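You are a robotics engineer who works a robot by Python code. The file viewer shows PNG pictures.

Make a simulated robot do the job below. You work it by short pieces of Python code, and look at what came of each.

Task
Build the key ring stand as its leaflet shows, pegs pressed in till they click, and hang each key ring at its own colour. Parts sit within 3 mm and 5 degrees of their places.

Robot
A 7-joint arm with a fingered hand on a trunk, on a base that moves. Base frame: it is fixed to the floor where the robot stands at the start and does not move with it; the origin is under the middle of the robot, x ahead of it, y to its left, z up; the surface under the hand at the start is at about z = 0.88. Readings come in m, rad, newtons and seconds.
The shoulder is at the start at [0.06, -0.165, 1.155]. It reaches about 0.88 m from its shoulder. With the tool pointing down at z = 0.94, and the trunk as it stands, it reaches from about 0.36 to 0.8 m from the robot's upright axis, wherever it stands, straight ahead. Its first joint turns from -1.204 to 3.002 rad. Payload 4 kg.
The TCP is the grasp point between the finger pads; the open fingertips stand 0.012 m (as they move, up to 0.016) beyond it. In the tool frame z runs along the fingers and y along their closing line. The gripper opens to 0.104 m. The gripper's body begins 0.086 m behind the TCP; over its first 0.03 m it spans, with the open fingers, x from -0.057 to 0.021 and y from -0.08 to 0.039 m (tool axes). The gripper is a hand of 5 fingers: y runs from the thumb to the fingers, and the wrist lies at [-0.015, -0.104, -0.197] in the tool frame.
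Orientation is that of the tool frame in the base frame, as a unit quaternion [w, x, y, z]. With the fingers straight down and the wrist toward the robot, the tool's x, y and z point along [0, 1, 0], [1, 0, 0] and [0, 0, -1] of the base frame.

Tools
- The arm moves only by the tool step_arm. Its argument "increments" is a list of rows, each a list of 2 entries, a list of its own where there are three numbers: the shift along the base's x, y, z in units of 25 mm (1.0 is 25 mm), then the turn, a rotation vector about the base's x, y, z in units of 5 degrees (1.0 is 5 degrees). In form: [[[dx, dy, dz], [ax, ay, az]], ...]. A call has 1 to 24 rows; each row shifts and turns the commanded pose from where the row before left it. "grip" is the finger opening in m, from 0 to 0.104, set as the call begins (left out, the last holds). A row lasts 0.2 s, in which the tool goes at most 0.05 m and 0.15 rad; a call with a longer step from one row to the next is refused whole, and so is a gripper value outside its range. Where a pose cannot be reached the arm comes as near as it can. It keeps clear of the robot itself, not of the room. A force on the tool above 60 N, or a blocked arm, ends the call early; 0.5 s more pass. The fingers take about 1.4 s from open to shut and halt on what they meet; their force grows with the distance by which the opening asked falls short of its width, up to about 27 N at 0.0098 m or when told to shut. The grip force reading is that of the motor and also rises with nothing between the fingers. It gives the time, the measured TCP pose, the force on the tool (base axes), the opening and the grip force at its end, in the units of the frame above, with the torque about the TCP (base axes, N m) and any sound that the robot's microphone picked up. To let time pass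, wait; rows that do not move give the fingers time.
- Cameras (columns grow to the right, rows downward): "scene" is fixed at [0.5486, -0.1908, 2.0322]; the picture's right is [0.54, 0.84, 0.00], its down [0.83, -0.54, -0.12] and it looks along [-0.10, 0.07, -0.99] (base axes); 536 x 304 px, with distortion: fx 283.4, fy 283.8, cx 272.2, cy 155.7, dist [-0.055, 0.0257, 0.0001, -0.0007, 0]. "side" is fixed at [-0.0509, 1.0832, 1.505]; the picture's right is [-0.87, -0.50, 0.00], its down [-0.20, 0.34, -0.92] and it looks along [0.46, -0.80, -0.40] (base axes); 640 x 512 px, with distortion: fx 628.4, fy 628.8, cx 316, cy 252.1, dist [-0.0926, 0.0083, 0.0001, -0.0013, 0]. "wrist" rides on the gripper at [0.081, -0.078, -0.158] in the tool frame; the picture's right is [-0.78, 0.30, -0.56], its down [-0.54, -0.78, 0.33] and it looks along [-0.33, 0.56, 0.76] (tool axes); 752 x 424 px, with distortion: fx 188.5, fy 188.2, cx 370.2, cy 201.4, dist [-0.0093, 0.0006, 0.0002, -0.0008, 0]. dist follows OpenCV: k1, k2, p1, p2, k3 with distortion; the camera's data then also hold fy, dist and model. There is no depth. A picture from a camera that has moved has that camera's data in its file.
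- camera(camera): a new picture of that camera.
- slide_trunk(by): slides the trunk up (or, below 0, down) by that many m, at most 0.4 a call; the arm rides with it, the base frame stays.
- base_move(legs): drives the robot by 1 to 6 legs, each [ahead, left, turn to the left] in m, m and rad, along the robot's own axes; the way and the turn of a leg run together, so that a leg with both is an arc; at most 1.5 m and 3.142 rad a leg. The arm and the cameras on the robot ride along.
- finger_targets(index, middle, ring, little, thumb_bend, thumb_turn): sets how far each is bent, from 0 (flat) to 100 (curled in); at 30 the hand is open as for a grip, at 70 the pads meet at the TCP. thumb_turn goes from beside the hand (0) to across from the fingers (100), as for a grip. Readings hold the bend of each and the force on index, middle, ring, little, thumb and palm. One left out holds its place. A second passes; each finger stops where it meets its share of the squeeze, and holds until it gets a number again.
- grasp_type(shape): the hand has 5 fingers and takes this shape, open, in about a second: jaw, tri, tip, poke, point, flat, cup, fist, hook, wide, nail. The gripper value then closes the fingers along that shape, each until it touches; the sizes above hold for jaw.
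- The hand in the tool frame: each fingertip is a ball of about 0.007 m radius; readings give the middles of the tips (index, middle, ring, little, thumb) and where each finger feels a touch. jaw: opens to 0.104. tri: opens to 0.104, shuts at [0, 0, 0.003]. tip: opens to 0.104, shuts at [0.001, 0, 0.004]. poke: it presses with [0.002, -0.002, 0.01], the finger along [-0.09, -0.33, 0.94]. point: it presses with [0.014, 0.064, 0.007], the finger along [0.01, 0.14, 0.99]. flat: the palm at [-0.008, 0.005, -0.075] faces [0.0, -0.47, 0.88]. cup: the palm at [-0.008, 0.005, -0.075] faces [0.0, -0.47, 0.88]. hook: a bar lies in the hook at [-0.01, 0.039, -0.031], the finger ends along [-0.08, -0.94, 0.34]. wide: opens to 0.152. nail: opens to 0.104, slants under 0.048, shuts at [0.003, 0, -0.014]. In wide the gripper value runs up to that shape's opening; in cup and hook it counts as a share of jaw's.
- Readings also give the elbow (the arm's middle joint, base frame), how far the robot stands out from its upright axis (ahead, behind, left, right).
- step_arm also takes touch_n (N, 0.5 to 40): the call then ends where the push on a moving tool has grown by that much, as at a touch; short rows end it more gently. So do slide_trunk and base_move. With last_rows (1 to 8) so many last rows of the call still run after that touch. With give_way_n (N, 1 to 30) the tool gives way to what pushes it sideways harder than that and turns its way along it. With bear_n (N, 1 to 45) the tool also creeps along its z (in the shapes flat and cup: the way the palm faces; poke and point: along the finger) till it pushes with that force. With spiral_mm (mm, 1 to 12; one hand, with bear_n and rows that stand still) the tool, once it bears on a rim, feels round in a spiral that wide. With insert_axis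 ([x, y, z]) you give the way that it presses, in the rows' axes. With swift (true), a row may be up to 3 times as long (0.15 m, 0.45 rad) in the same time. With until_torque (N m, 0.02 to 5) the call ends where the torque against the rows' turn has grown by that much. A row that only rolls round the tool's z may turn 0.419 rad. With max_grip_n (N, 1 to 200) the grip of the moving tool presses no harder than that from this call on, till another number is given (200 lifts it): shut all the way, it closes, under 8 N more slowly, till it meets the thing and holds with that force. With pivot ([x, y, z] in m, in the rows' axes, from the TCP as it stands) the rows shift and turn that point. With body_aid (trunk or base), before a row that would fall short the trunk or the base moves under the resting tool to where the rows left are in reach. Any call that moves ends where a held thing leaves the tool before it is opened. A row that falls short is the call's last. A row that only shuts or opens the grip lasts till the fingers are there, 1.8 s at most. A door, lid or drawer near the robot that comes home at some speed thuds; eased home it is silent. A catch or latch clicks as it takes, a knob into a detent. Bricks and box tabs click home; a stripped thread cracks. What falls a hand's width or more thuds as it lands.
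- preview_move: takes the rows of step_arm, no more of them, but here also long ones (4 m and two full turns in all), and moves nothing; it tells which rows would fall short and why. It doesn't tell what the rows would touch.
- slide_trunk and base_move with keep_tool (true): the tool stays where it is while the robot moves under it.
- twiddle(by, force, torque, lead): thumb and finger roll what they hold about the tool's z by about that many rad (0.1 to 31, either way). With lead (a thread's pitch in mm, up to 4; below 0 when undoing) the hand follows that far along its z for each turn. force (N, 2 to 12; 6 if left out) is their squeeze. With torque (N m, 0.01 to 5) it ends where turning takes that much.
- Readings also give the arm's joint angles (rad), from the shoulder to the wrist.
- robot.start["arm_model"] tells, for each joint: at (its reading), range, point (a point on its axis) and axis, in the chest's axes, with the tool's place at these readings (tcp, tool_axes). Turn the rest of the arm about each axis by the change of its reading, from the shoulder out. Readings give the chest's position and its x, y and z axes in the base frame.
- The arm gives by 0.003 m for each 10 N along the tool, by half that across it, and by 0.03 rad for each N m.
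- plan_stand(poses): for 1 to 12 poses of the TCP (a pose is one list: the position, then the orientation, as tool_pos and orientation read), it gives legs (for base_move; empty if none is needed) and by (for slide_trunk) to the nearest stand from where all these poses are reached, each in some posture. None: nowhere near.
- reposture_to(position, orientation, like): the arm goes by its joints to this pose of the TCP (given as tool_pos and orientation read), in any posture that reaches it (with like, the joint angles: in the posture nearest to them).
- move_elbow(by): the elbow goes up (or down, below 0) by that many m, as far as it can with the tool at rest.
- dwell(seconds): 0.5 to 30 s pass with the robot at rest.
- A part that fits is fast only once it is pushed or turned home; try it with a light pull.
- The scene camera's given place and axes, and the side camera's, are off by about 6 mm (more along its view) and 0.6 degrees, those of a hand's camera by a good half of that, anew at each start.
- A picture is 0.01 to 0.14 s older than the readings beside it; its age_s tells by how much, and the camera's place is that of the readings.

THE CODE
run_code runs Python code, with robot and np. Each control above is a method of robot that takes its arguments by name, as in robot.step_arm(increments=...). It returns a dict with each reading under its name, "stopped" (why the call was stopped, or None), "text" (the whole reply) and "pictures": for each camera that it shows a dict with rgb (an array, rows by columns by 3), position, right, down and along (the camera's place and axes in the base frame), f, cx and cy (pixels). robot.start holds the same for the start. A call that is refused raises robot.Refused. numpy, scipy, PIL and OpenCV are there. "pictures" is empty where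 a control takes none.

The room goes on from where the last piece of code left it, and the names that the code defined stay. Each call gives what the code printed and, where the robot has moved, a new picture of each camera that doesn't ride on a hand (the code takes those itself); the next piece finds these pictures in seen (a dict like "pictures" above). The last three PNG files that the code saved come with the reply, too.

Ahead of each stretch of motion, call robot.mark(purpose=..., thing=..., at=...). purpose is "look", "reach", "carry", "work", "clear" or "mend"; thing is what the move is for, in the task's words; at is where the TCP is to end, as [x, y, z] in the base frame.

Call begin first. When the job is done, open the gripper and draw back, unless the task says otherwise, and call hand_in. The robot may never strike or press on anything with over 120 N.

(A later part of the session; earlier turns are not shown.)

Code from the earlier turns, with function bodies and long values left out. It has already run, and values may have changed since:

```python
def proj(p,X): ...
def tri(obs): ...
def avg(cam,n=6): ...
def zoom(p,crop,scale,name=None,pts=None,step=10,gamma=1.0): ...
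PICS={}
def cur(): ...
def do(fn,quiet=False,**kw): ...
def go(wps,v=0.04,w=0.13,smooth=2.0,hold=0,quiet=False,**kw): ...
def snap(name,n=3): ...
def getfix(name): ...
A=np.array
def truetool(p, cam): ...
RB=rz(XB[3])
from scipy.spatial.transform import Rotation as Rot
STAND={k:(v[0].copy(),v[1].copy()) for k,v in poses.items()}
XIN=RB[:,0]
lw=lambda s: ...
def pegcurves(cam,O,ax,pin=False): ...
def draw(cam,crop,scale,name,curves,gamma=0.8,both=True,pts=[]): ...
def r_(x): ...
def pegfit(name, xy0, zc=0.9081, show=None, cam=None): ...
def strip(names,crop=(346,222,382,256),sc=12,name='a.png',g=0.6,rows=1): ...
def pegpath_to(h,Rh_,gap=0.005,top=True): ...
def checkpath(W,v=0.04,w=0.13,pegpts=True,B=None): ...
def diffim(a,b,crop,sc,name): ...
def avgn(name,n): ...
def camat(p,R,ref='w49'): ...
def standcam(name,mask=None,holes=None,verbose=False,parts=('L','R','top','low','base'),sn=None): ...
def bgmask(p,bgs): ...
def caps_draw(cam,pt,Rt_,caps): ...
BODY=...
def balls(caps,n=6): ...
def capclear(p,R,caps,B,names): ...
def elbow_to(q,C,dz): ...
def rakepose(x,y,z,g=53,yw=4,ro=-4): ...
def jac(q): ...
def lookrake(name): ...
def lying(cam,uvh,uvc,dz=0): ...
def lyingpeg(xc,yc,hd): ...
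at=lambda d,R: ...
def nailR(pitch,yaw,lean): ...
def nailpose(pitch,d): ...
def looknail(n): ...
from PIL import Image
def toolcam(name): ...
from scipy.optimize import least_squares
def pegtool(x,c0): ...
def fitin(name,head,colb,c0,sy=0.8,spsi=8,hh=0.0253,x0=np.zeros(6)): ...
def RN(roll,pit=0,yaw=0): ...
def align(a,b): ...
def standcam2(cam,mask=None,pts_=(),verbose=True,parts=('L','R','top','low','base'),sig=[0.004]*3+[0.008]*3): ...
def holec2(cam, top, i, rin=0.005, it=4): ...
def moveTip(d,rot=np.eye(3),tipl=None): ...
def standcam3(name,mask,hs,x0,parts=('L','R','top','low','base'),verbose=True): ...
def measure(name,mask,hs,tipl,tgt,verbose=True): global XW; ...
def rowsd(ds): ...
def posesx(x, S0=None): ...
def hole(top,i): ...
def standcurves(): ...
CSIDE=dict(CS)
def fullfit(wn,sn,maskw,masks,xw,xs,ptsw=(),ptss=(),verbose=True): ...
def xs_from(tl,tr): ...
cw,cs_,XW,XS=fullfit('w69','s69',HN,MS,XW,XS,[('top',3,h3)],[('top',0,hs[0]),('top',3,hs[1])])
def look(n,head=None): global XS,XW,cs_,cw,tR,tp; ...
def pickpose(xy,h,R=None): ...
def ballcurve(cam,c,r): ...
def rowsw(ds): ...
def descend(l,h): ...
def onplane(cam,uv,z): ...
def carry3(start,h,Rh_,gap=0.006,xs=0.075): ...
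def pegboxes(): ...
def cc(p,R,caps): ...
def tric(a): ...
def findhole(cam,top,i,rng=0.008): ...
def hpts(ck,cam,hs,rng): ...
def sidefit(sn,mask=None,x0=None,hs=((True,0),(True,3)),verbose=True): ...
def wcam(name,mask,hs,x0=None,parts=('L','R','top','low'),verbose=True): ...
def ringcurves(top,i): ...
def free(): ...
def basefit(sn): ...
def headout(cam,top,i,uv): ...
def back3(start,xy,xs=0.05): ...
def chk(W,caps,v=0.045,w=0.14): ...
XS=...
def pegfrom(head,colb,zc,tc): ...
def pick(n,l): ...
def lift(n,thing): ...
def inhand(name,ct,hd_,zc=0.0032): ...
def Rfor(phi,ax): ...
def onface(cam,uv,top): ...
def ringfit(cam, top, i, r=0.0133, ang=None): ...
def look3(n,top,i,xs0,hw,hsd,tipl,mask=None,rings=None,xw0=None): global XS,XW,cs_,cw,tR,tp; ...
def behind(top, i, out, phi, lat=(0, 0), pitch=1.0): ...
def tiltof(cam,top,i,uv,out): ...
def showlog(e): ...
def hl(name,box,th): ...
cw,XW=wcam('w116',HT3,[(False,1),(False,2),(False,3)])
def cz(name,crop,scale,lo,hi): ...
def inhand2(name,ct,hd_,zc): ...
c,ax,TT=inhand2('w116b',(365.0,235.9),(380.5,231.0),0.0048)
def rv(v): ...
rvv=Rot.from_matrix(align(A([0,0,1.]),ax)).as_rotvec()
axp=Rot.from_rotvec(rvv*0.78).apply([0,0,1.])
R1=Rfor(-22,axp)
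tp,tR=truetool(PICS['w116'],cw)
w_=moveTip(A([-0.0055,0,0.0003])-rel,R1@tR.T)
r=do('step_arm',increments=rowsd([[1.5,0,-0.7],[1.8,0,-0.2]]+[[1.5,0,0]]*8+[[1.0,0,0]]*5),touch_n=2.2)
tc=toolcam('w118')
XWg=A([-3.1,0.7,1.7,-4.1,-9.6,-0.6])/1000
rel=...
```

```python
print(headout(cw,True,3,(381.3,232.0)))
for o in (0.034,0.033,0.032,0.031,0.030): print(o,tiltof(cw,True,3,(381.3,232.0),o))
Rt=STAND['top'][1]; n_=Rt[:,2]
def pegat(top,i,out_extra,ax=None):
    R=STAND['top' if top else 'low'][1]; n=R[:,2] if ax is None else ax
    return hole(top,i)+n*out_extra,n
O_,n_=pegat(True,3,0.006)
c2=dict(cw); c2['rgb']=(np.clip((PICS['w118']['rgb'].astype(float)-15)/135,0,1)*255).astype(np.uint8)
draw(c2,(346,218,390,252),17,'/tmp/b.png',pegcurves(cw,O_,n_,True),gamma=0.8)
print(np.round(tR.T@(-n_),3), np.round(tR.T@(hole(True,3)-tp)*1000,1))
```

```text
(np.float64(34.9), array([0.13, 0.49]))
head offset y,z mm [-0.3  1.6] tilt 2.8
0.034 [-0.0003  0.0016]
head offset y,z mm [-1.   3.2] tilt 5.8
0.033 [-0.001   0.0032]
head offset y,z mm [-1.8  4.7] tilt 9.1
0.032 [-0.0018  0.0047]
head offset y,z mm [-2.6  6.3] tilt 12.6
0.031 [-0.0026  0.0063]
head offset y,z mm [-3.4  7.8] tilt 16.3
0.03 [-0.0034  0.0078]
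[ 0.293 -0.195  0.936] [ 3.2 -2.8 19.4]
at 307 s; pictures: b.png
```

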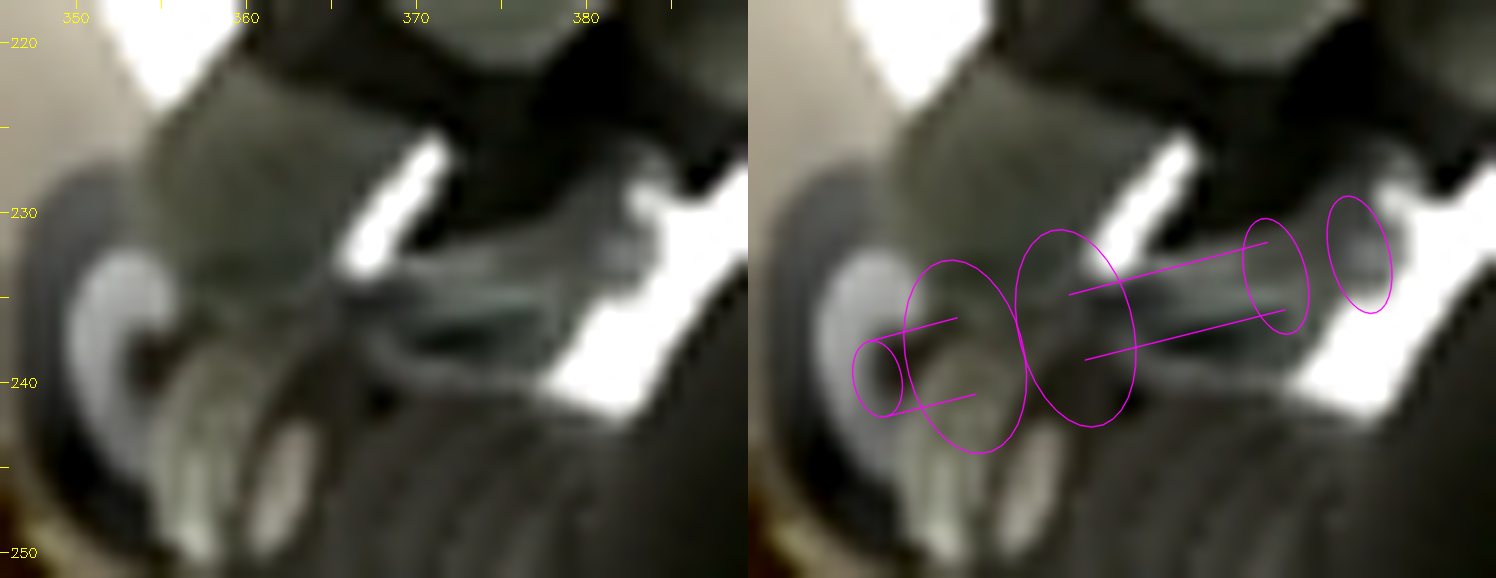

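```python
TT=tR.T@(hole(True,3)-tp)+A([0.0002,-0.0002,0.0007]); print(TT)
hd=RB@A([-0.0326,-0.0013,0.0038]); hd=STAND['top'][1]@A([-0.0013,0.0038,0.0326]); hd/=np.linalg.norm(hd)
nn=STAND['top'][1][:,2]
Dfull=align(hd,nn); print(np.degrees(Rot.from_matrix(Dfull).as_rotvec()))
for fr in (0,0.6,1.0):
  for dphi in (0,10,20):
    D=rv(-nn*np.radians(dphi))@rv(Rot.from_matrix(Dfull).as_rotvec()*fr)
    Rn=D@tR; pn=tp+tR@TT-Rn@TT
    caps=BODY+tric(0.011)
    print(fr,dphi,cc(pn,Rn,caps),[cc(pn,Rn,[k])['low'] for k in caps],'wrist',np.round(pn+Rn@A([-0.015,-0.104,-0.197]),3))
```

```text
[ 0.0034 -0.003   0.0201]
[ 0.0134 -6.6483 -2.2641]
0 0 {'sides': 10.3, 'base': 38.7, 'top': 0.6, 'low': 3.1, 'table': 44.9, 'pegs': 15.6} [68.8, 47.2, 60.2, 29.5, 72.7, 63.4, 82.3, 80.8, 72.2, 87.8, 86.3, 80.0, 50.4, 13.9, 3.1, 64.6, 84.3, 66.7, 85.7] wrist [0.344 0.114 0.981]
0 10 {'sides': 13.5, 'base': 39.9, 'top': 0.7, 'low': 4.0, 'table': 44.5, 'pegs': 17.9} [74.9, 49.0, 60.1, 30.0, 73.7, 56.7, 85.9, 84.4, 78.2, 88.5, 87.0, 83.1, 50.4, 14.4, 4.0, 62.4, 83.8, 62.7, 82.6] wrist [0.344 0.14  0.981]
0 20 {'sides': 11.6, 'base': 43.6, 'top': 0.8, 'low': 6.5, 'table': 48.7, 'pegs': 20.9} [81.1, 51.7, 60.5, 30.6, 73.4, 52.0, 89.2, 87.7, 84.2, 88.5, 87.2, 86.0, 51.1, 16.5, 6.5, 60.4, 83.0, 59.1, 79.2] wrist [0.344 0.166 0.985]
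0.6 0 {'sides': 8.5, 'base': 23.2, 'top': -0.1, 'low': -3.4, 'table': 32.3, 'pegs': 14.5} [61.8, 40.1, 54.3, 23.8, 67.6, 59.0, 79.7, 77.9, 65.2, 84.6, 83.1, 73.0, 48.9, 9.3, -3.4, 60.2, 78.4, 61.3, 79.8] wrist [0.355 0.119 0.968]
0.6 10 {'sides': 14.3, 'base': 24.3, 'top': -0.0, 'low': -2.1, 'table': 32.9, 'pegs': 16.0} [68.3, 41.8, 54.6, 24.4, 68.3, 49.4, 83.5, 82.0, 71.6, 85.5, 84.0, 76.7, 49.0, 10.1, -2.1, 58.2, 78.7, 57.8, 77.3] wrist [0.355 0.147 0.969]
0.6 20 {'sides': 12.6, 'base': 29.0, 'top': 0.1, 'low': 1.0, 'table': 38.3, 'pegs': 18.6} [75.1, 44.4, 55.1, 25.0, 67.1, 41.0, 87.0, 85.5, 78.3, 86.1, 84.6, 80.5, 49.9, 12.7, 1.0, 56.8, 78.5, 54.7, 74.5] wrist [0.355 0.174 0.974]
1.0 0 {'sides': 8.3, 'base': 12.2, 'top': -0.6, 'low': -7.5, 'table': 24.3, 'pegs': 13.7} [57.0, 35.6, 50.5, 19.6, 64.7, 57.0, 78.0, 75.8, 60.4, 82.5, 80.9, 68.3, 48.1, 6.4, -7.5, 57.2, 74.3, 57.7, 75.7] wrist [0.362 0.122 0.96 ]
1.0 10 {'sides': 14.8, 'base': 13.8, 'top': -0.6, 'low': -5.9, 'table': 25.4, 'pegs': 14.9} [63.8, 37.0, 50.9, 20.2, 65.0, 45.4, 81.9, 80.3, 67.1, 83.6, 82.1, 72.3, 48.3, 7.4, -5.9, 55.5, 74.9, 54.4, 73.7] wrist [0.362 0.151 0.961]
1.0 20 {'sides': 13.3, 'base': 19.2, 'top': -0.5, 'low': -2.4, 'table': 31.7, 'pegs': 17.0} [71.1, 39.5, 51.5, 20.9, 63.1, 34.2, 85.6, 84.1, 74.2, 84.4, 82.9, 76.6, 49.3, 10.3, -2.4, 54.3, 75.4, 51.8, 71.4] wrist [0.362 0.18  0.968]
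at 307 s; pictures: none, as the robot has not moved
```

```python
r=do('step_arm',increments=rowsd([[0.9,0,-0.15]]*6+[[0.8,0,0]]*7),touch_n=3.5,max_grip_n=8)
print(r.get('heard'),r['fingertips'])
snap('w119',10); PICS['s119']=getfix('s')
rel=look3(119,True,3,xs_from(0.015,0.035),[(False,0),(False,1),(False,2),(False,3)],[(False,0),(False,1),(False,2),(False,3)],TT,rings=[])
O_,n_=pegat(True,3,0.003)
c2=dict(cw); c2['rgb']=(np.clip((PICS['w119']['rgb'].astype(float)-15)/135,0,1)*255).astype(np.uint8)
draw(c2,(346,218,390,252),17,'/tmp/b.png',pegcurves(cw,O_,n_,True),gamma=0.8)
```

```text
t 309.4 | stopped stopped in row 7: the force on the tool changed by as much as was asked; the commanded pose now lies on the row's line, as far along as the tool got | tool_pos [0.5191, 0.1291, 1.1259] | ft_force [-1.0, 1.2, 0.7] | moment [0.04, -0.03, -0.01] | width 0.0022 | grip_force 8.0 | finger forces [4.0, 7.4, 0.0, 0.1, 5.8, 0.1] | joint angles [0.981, 0.234, -1.405, 1.63, -1.491, -1.309, 1.274] | elbow [0.2577, -0.1946, 0.979]
    touch : [[0.0043, 0.0046, 0.005], [-0.0055, 0.0057, 0.0049], None, None, [-0.0008, -0.0004, 0.0032]]
    stopped in row 7 : the force on the tool changed by as much as was asked; the commanded pose now lies on the row's line, as far along as the tool got
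None [[0.0093, 0.005, 0.0044], [-0.0094, 0.0094, 0.0035], [-0.025, -0.0042, -0.065], [-0.0366, -0.0062, -0.0696], [0.0002, -0.0062, 0.0016]]
pt res [[-0.11, 0.02], [-0.12, 0.11], [-0.03, 0.13], [-0.05, 0.0], [0.02, 0.08], [-0.19, -0.22]]
{('w', 'L'): (72, 0.17), ('w', 'R'): (99, 0.13), ('w', 'top'): (40, 0.09), ('w', 'low'): (125, 0.08), ('s', 'L'): (134, 0.17), ('s', 'R'): (30, 0.11), ('s', 'top'): (78, 0.1), ('s', 'low'): (69, 0.17), ('s', 'base'): (54, 0.26)}
cam [-2.8  1.2  1.8 -4.5 -8.4 -0.5] tilts [27.4 34.1  8.1 11.3] top [ 6.6  0.1  1.1 -0.8 22.3  8.5] low [ 4.  -1.8  2.7 -4.6 28.9  4.4]
tip rel [ 2.  -1.7  0.1]
at 309 s; pictures: scene, side, a.png, c.png, b.png
```

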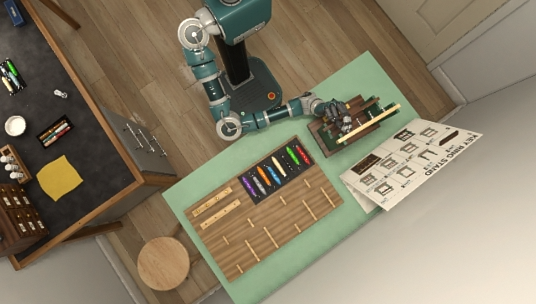

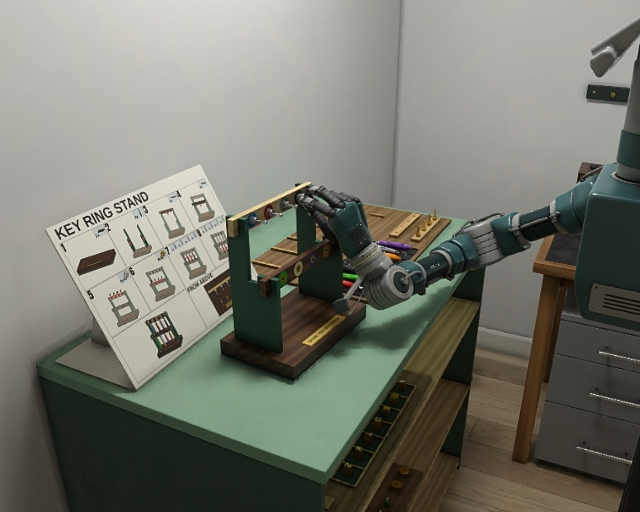

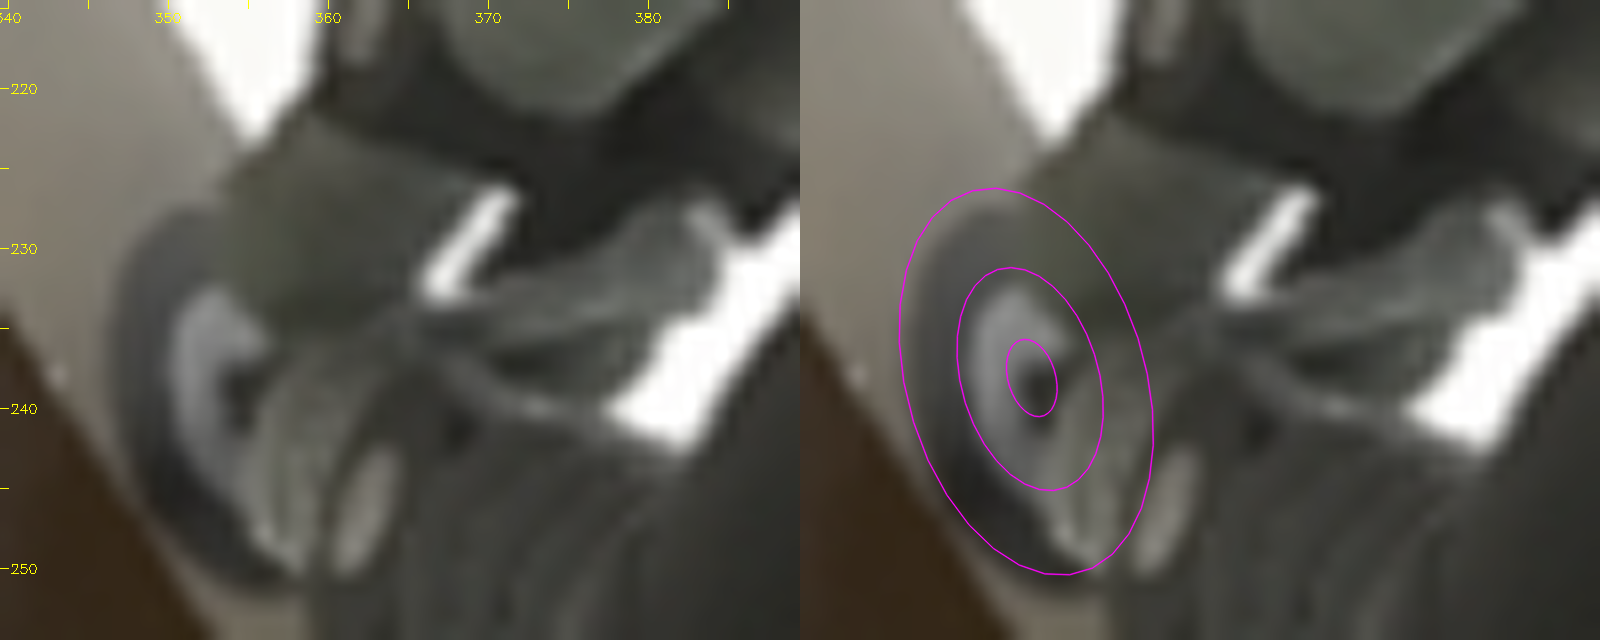

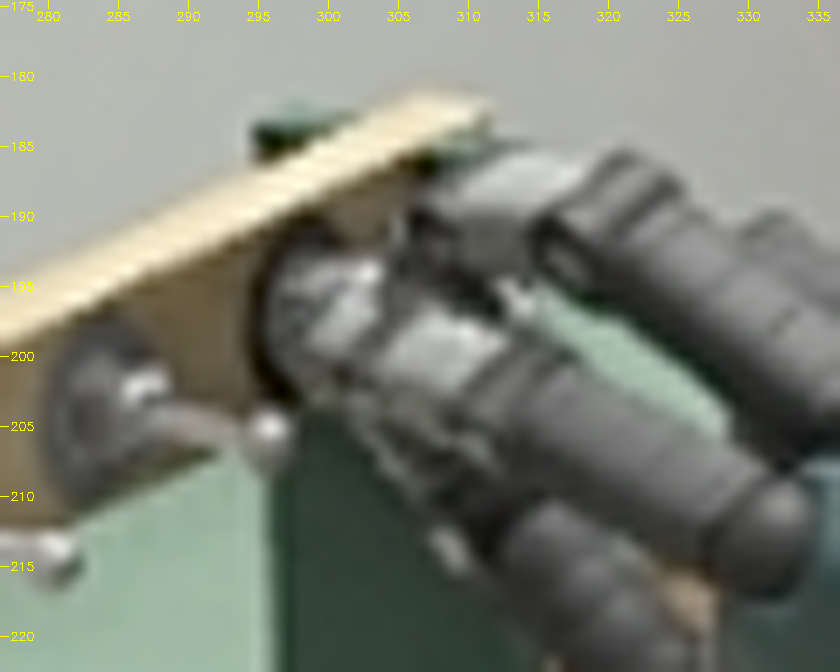

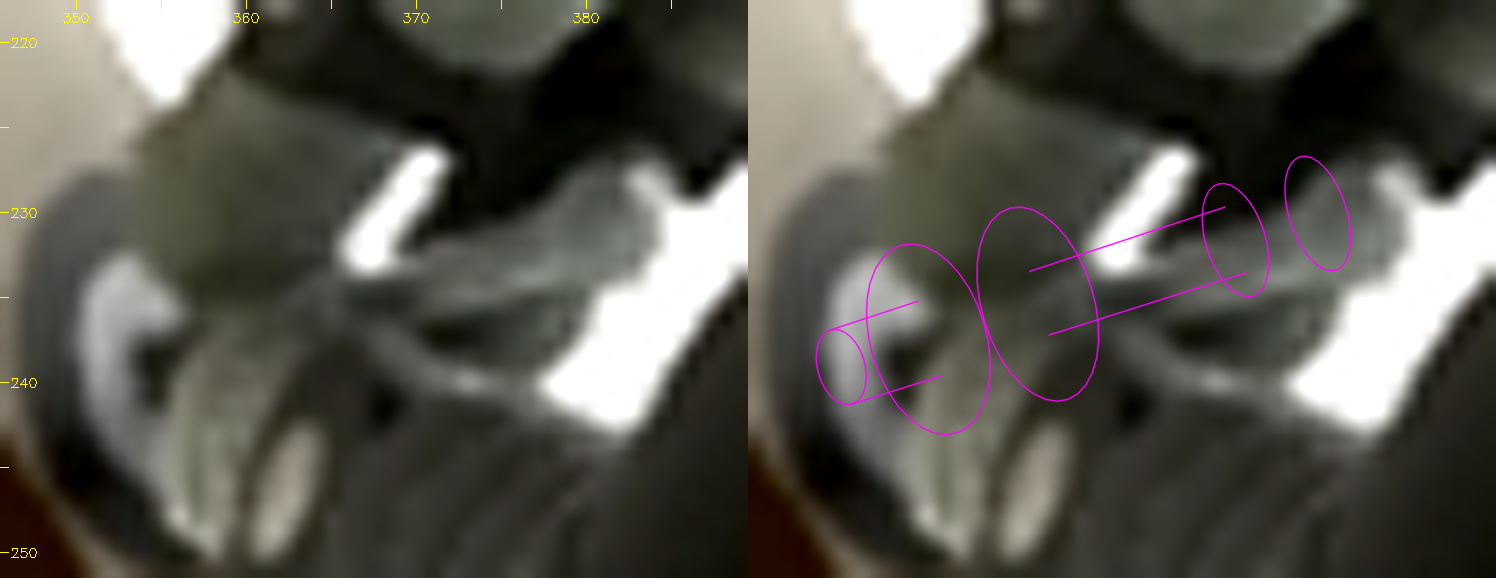

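```python
s_=dict(CSIDE); s_['rgb']=avg('side',14)['rgb']; PICS['s119']=s_
zoom(s_,(292,186,322,210),30,'/tmp/c.png',gamma=0.8,step=2)
# hole by its visible ring in the wrist picture
def holepx(cam,top,i,uv):
    R=STAND['top' if top else 'low'][1]; h=hole(top,i)
    s=least_squares(lambda x:proj(cam,h+R[:,0]*x[0]+R[:,1]*x[1])-A(uv),[0,0],x_scale=0.001).x
    print('hole shift',np.round(s*1000,1)); return h+R[:,0]*s[0]+R[:,1]*s[1]
h3=holepx(cw,True,3,(355.0,239.4))
for uv in [(313,196.5),(313,197.3),(312.5,197.5)]:
    X=tri([(cw,(381,231.0)),(cs_,uv)]); X=X[0] if isinstance(X,tuple) else X
    print(uv,np.round(STAND['top'][1].T@(X-h3)*1000,1),np.round(proj(cw,X),1),np.round(proj(cs_,X),1))
print('grey head px',proj(cs_,hole(True,2)+STAND['top'][1][:,2]*0.0268), 'hole',proj(cs_,h3))
```

```text
hole shift [-1.9  0.3]
(313, 196.5) [-2.   3.9 31.6] [381.8 231.1] [312.6 196.6]
(313, 197.3) [-1.4  2.7 32.2] [381.6 231.1] [312.7 197.4]
(312.5, 197.5) [-1.   2.5 31.9] [381.1 231. ] [312.4 197.5]
grey head px [295.0797 206.3004] hole [297.7793 196.4384]
at 309 s; pictures: c.png
```

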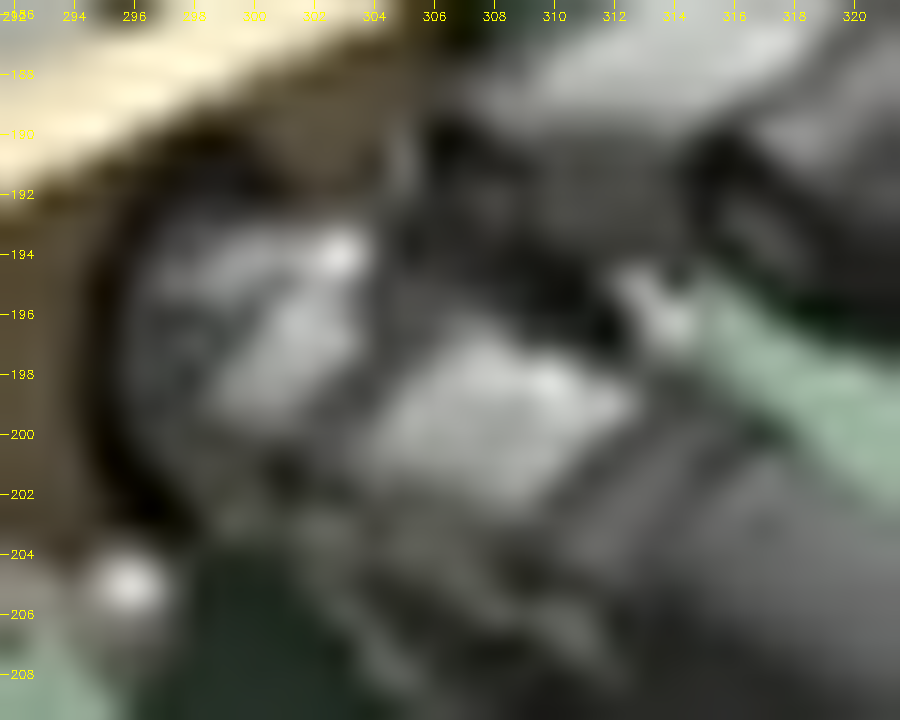

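```python
r=do('step_arm',increments=rowsd([[0.9,0,-0.08]]*6+[[0.7,0,0]]*7),touch_n=6.0)
print(r.get('heard'),r['fingertips'])
snap('w120',10); PICS['s120']=getfix('s')
XSp=XS.copy()
rel=look3(120,True,3,XSp,[(False,0),(False,1),(False,2),(False,3)],[(False,0),(False,1),(False,2),(False,3)],TT,rings=[])
O_,n_=pegat(True,3,0.003)
c2=dict(cw); c2['rgb']=(np.clip((PICS['w120']['rgb'].astype(float)-15)/135,0,1)*255).astype(np.uint8)
draw(c2,(346,218,390,252),17,'/tmp/b.png',pegcurves(cw,O_,n_,True),gamma=0.8)
```

```text
t 312.1 | stopped stopped in row 11: the force on the tool changed by as much as was asked; the commanded pose now lies on the row's line, as far along as the tool got | tool_pos [0.5224, 0.1292, 1.1256] | ft_force [-4.6, -0.2, 0.8] | moment [0.0, -0.03, -0.01] | width 0.0025 | grip_force 7.4 | finger forces [4.5, 9.1, 0.1, 0.0, 6.0, 0.0] | joint angles [0.983, 0.229, -1.401, 1.614, -1.494, -1.304, 1.286] | elbow [0.2581, -0.1907, 0.9777]
    touch : [[0.0038, 0.0039, 0.0055], [-0.0054, 0.0073, 0.0066], None, None, [0.0004, -0.0015, 0.0034]]
    stopped in row 11 : the force on the tool changed by as much as was asked; the commanded pose now lies on the row's line, as far along as the tool got
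None [[0.0093, 0.005, 0.0044], [-0.0094, 0.0094, 0.0035], [-0.025, -0.0042, -0.065], [-0.0366, -0.0062, -0.0696], [0.0002, -0.0062, 0.0016]]
pt res [[-0.06, 0.06], [-0.31, 0.01], [0.02, 0.31], [-0.08, 0.07], [-0.06, 0.05], [-0.3, -0.06]]
{('w', 'L'): (68, 0.15), ('w', 'R'): (98, 0.11), ('w', 'top'): (38, 0.08), ('w', 'low'): (124, 0.1), ('s', 'L'): (130, 0.15), ('s', 'R'): (28, 0.12), ('s', 'top'): (73, 0.09), ('s', 'low'): (68, 0.2), ('s', 'base'): (58, 0.24)}
cam [-3.5  0.2  1.7 -3.4 -6.3 -1.4] tilts [32.3 39.5  4.3  7.7] top [ 8.1  2.5  0.8 -0.4 10.7  8.6] low [ 4.6 -1.4  3.1 -5.2 36.1  5.2]
tip rel [ 3.9 -3.6  0. ]
at 312 s; pictures: scene, side, a.png, c.png, b.png
```

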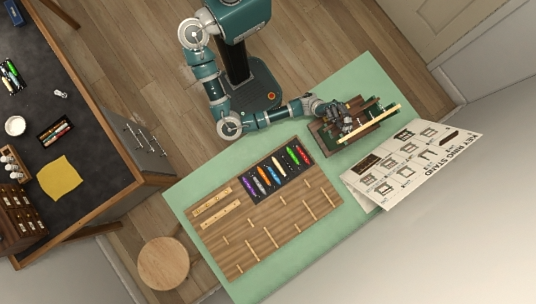

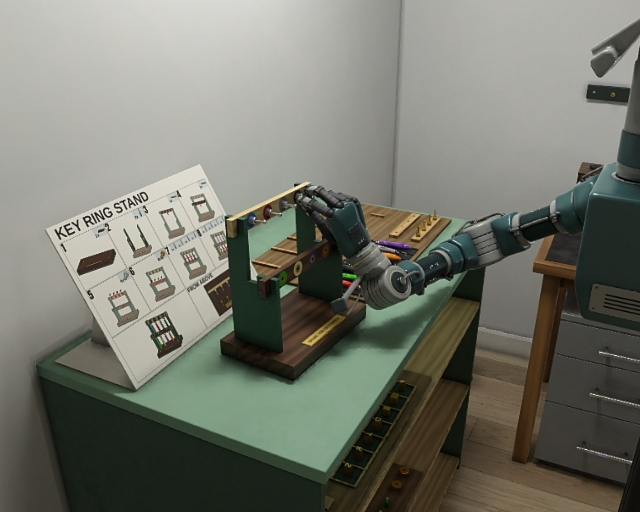

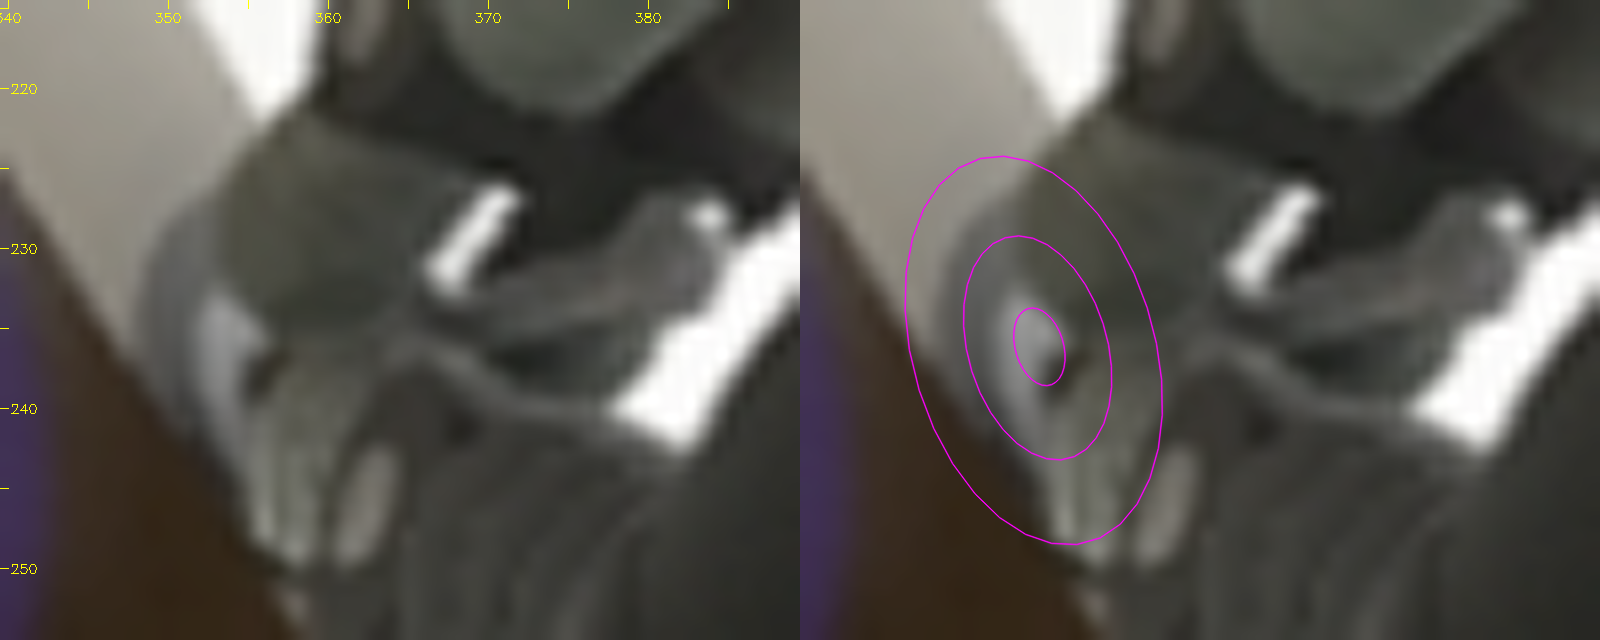

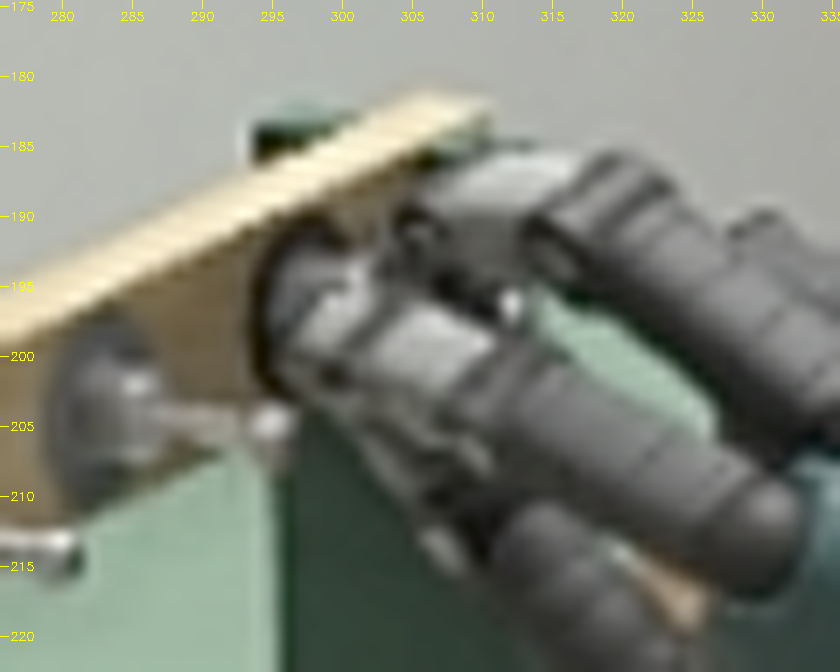

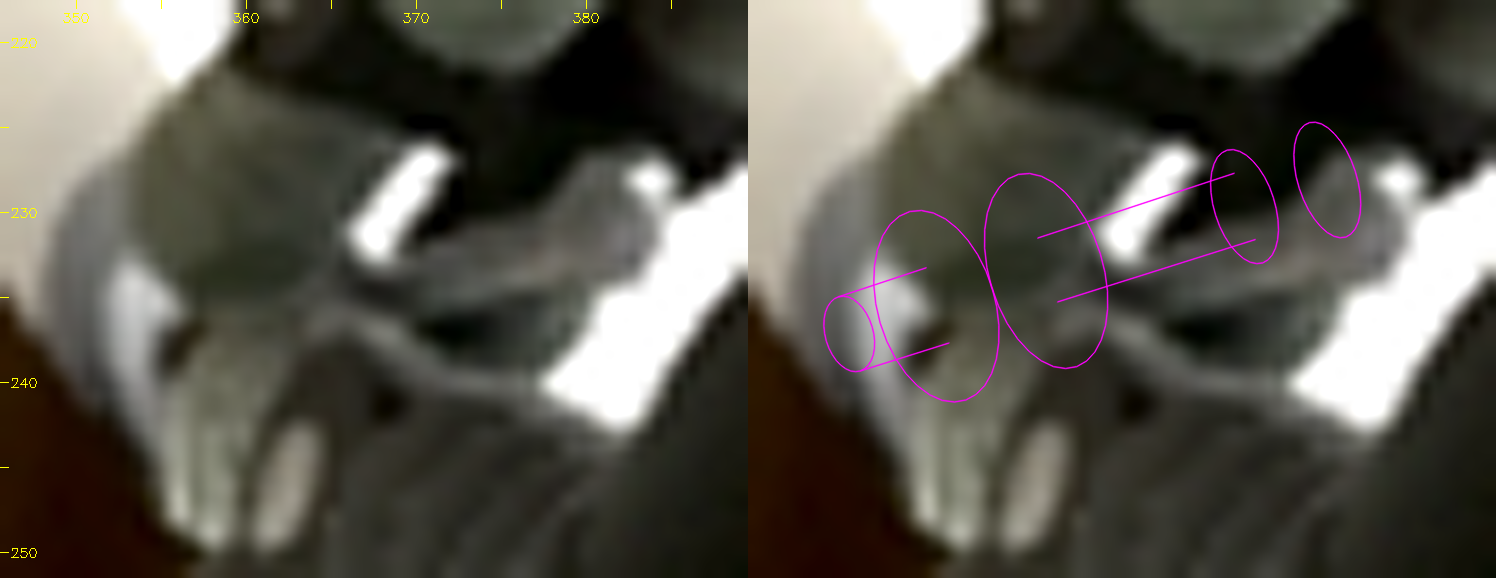

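```python
r=do('step_arm',increments=rowsd([[0.7,0,0]]*10),touch_n=2.9)
print(r.get('heard'),r['fingertips'])
snap('w121',10); PICS['s121']=getfix('s')
XSp=XS.copy(); XSp[5]=-0.0015
rel=look3(121,True,3,XSp,[(False,0),(False,1),(False,2),(False,3)],[(False,0),(False,1),(False,2),(False,3)],TT,rings=[(True,0),(True,1)])
O_,n_=pegat(True,3,0.002)
c2=dict(cw); c2['rgb']=(np.clip((PICS['w121']['rgb'].astype(float)-15)/135,0,1)*255).astype(np.uint8)
draw(c2,(346,218,390,252),17,'/tmp/b.png',pegcurves(cw,O_,n_,True),gamma=0.8)
```

```text
t 313.6 | stopped stopped in row 5: the force on the tool changed by as much as was asked; the commanded pose now lies on the row's line, as far along as the tool got | tool_pos [0.5224, 0.1291, 1.1254] | ft_force [-2.5, -0.1, 1.9] | moment [0.01, -0.03, 0.02] | width 0.0025 | grip_force 8.2 | finger forces [4.3, 8.9, 0.1, 0.1, 5.7, 0.0] | joint angles [0.981, 0.229, -1.4, 1.616, -1.494, -1.304, 1.285] | elbow [0.2596, -0.1934, 0.9764]
    touch : [[0.0033, 0.005, 0.0053], [-0.0056, 0.0073, 0.0068], None, None, [0.0003, -0.0016, 0.0037]]
    stopped in row 5 : the force on the tool changed by as much as was asked; the commanded pose now lies on the row's line, as far along as the tool got
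None [[0.0093, 0.005, 0.0044], [-0.0094, 0.0094, 0.0035], [-0.025, -0.0042, -0.065], [-0.0366, -0.0062, -0.0696], [0.0002, -0.0062, 0.0016]]
pt res [[-0.03, 0.07], [-0.31, 0.0], [-0.02, 0.14], [-0.15, 0.11], [-0.03, 0.03], [-0.31, -0.05], [0.06, -0.05], [-0.09, 0.07]]
{('w', 'L'): (69, 0.21), ('w', 'R'): (99, 0.13), ('w', 'top'): (40, 0.15), ('w', 'low'): (125, 0.08), ('s', 'L'): (138, 0.18), ('s', 'R'): (29, 0.12), ('s', 'top'): (74, 0.07), ('s', 'low'): (67, 0.18), ('s', 'base'): (56, 0.24)}
cam [-3.5  0.4  1.7 -2.7 -6.  -1.9] tilts [31.3 39.1  4.8  7.5] top [ 8.  -1.2  1.  -1.5 17.1  8.6] low [ 4.6 -1.4  3.1 -5.1 36.   5.9]
tip rel [ 3.9  0.  -0.5]
at 314 s; pictures: scene, side, a.png, c.png, b.png
```

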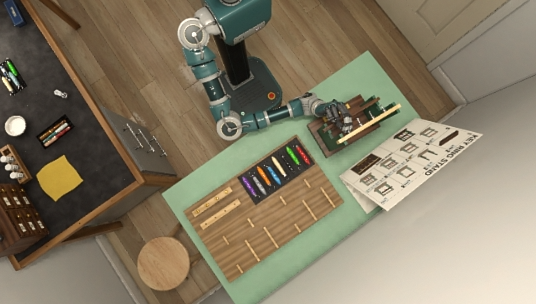

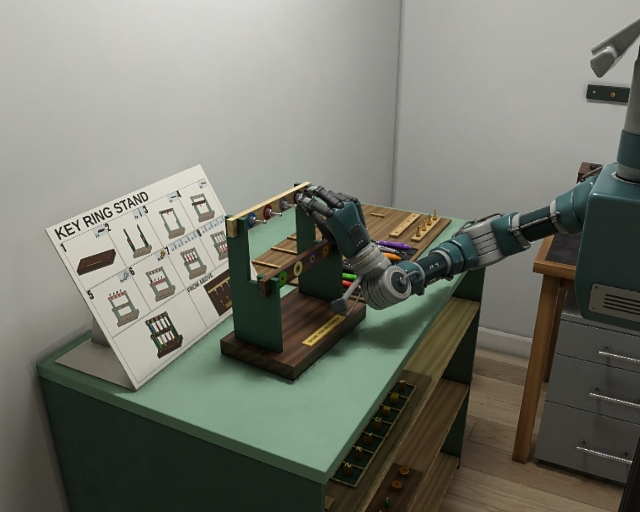

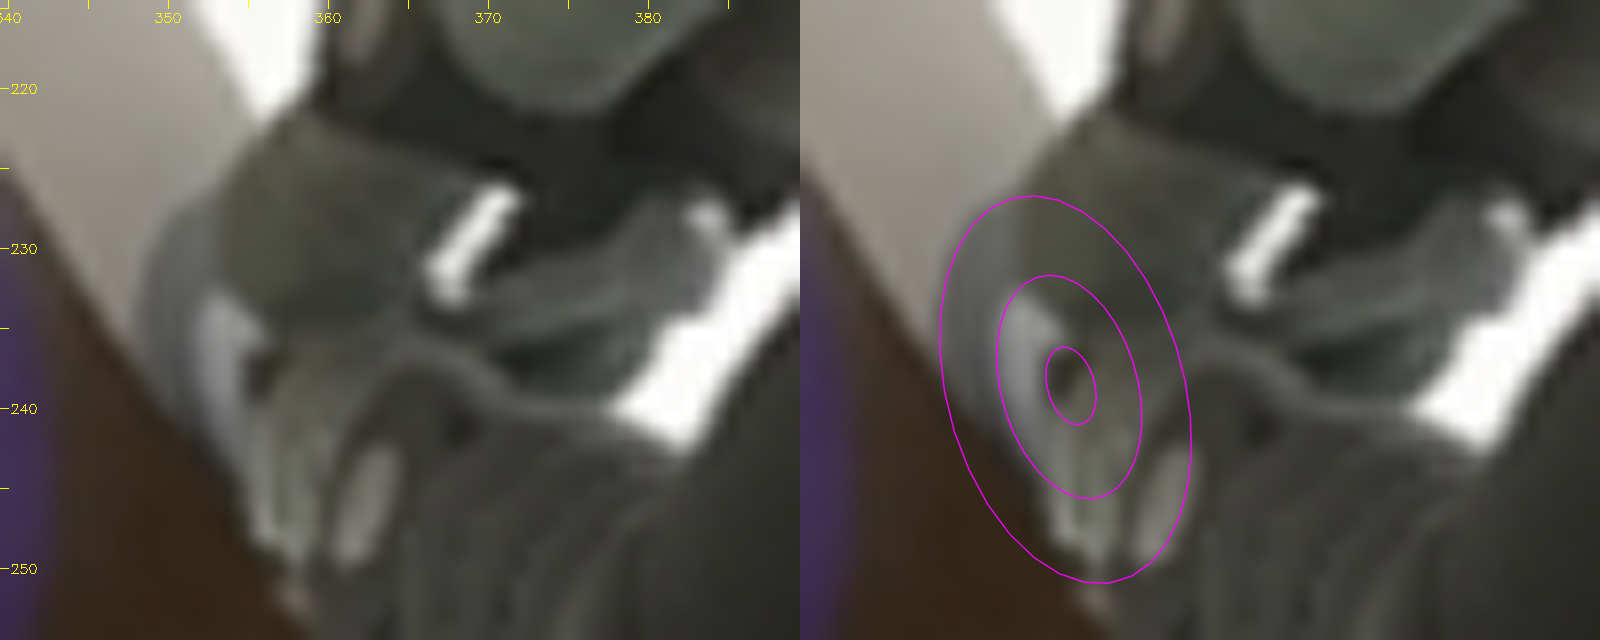

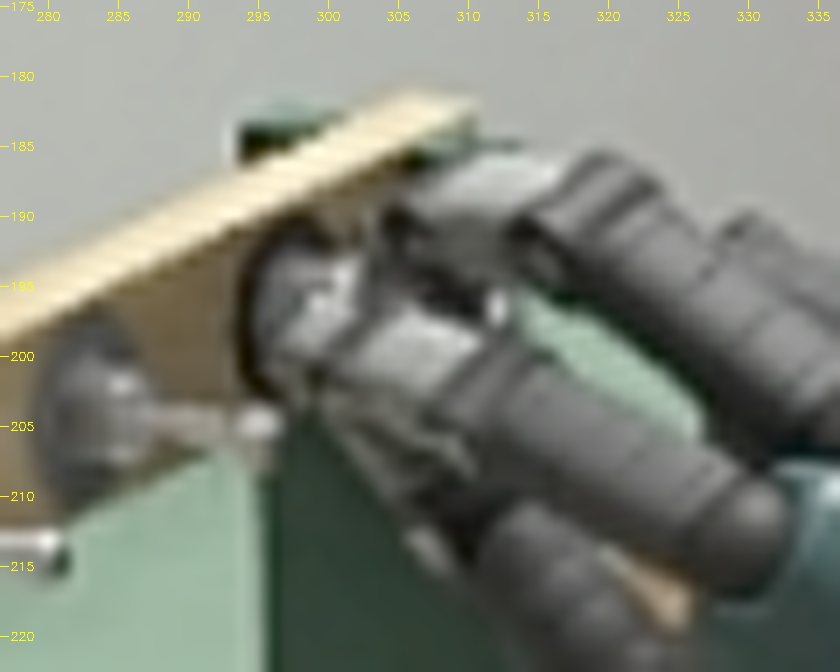

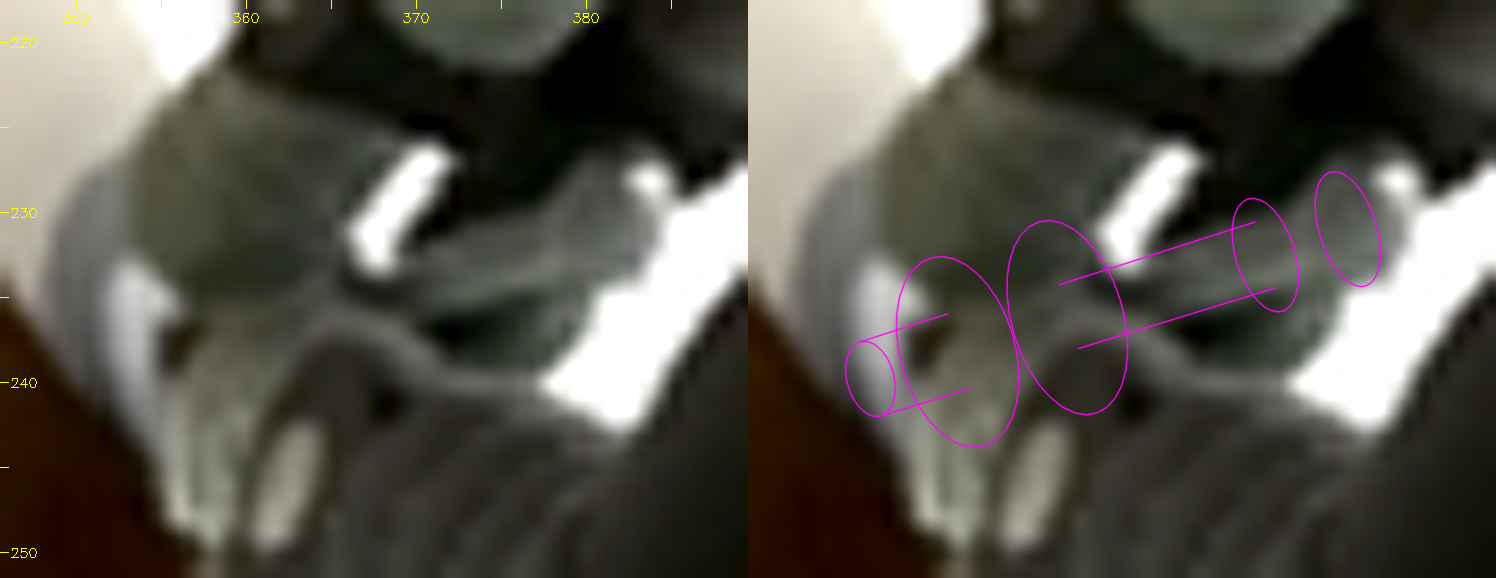

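```python
r=do('step_arm',increments=rowsd([[-1.5,0,0.3],[-2.5,0.2,0.1],[-2.5,0.3,0],[-1.7,0.2,0],[-0.8,0,0]]),max_grip_n=4)
snap('w122',8); PICS['s122']=getfix('s')
rel=look3(122,True,3,xs_from(0.0,0.004),[(False,0),(False,1),(False,2),(False,3)],[(False,0),(False,1),(False,2),(False,3)],TT,rings=[(True,0),(True,1)])
O_,n_=pegat(True,3,0.003)
c2=dict(cw); c2['rgb']=(np.clip((PICS['w122']['rgb'].astype(float)-15)/135,0,1)*255).astype(np.uint8)
draw(c2,(346,218,390,252),17,'/tmp/b.png',pegcurves(cw,O_,n_,True),gamma=0.8)
```

```text
t 315.0 | stopped None | tool_pos [0.5146, 0.1307, 1.1251] | ft_force [-0.8, 0.0, -0.3] | moment [0.0, 0.02, 0.0] | width 0.001 | grip_force 3.7 | finger forces [3.8, 5.8, 0.1, 0.0, 3.9, 0.1] | joint angles [0.972, 0.232, -1.401, 1.642, -1.496, -1.307, 1.26] | elbow [0.2563, -0.1925, 0.9732]
    touch : [[0.0036, 0.0037, 0.0052], [-0.0062, 0.0054, 0.0065], None, None, [0.0, -0.0018, 0.0049]]
pt res [[-0.05, 0.03], [-0.16, 0.04], [-0.01, 0.16], [-0.04, -0.1], [-0.03, -0.08], [-0.05, -0.07], [0.03, 0.04], [-0.07, 0.09]]
{('w', 'L'): (71, 0.2), ('w', 'R'): (91, 0.11), ('w', 'top'): (77, 0.14), ('w', 'low'): (105, 0.09), ('s', 'L'): (137, 0.16), ('s', 'R'): (33, 0.17), ('s', 'top'): (77, 0.07), ('s', 'low'): (72, 0.2), ('s', 'base'): (53, 0.26)}
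cam [-3.   1.   1.2 -3.9 -8.9  0.5] tilts [-2.2 15.2  5.2  8.3] top [ 0.7 -0.9  0.9 -3.6 11.7 17.2] low [ 0.6 -1.3  0.6 -7.7  9.7 12.6]
tip rel [ 3.3  0.4 -0.4]
at 315 s; pictures: scene, side, a.png, c.png, b.png
```

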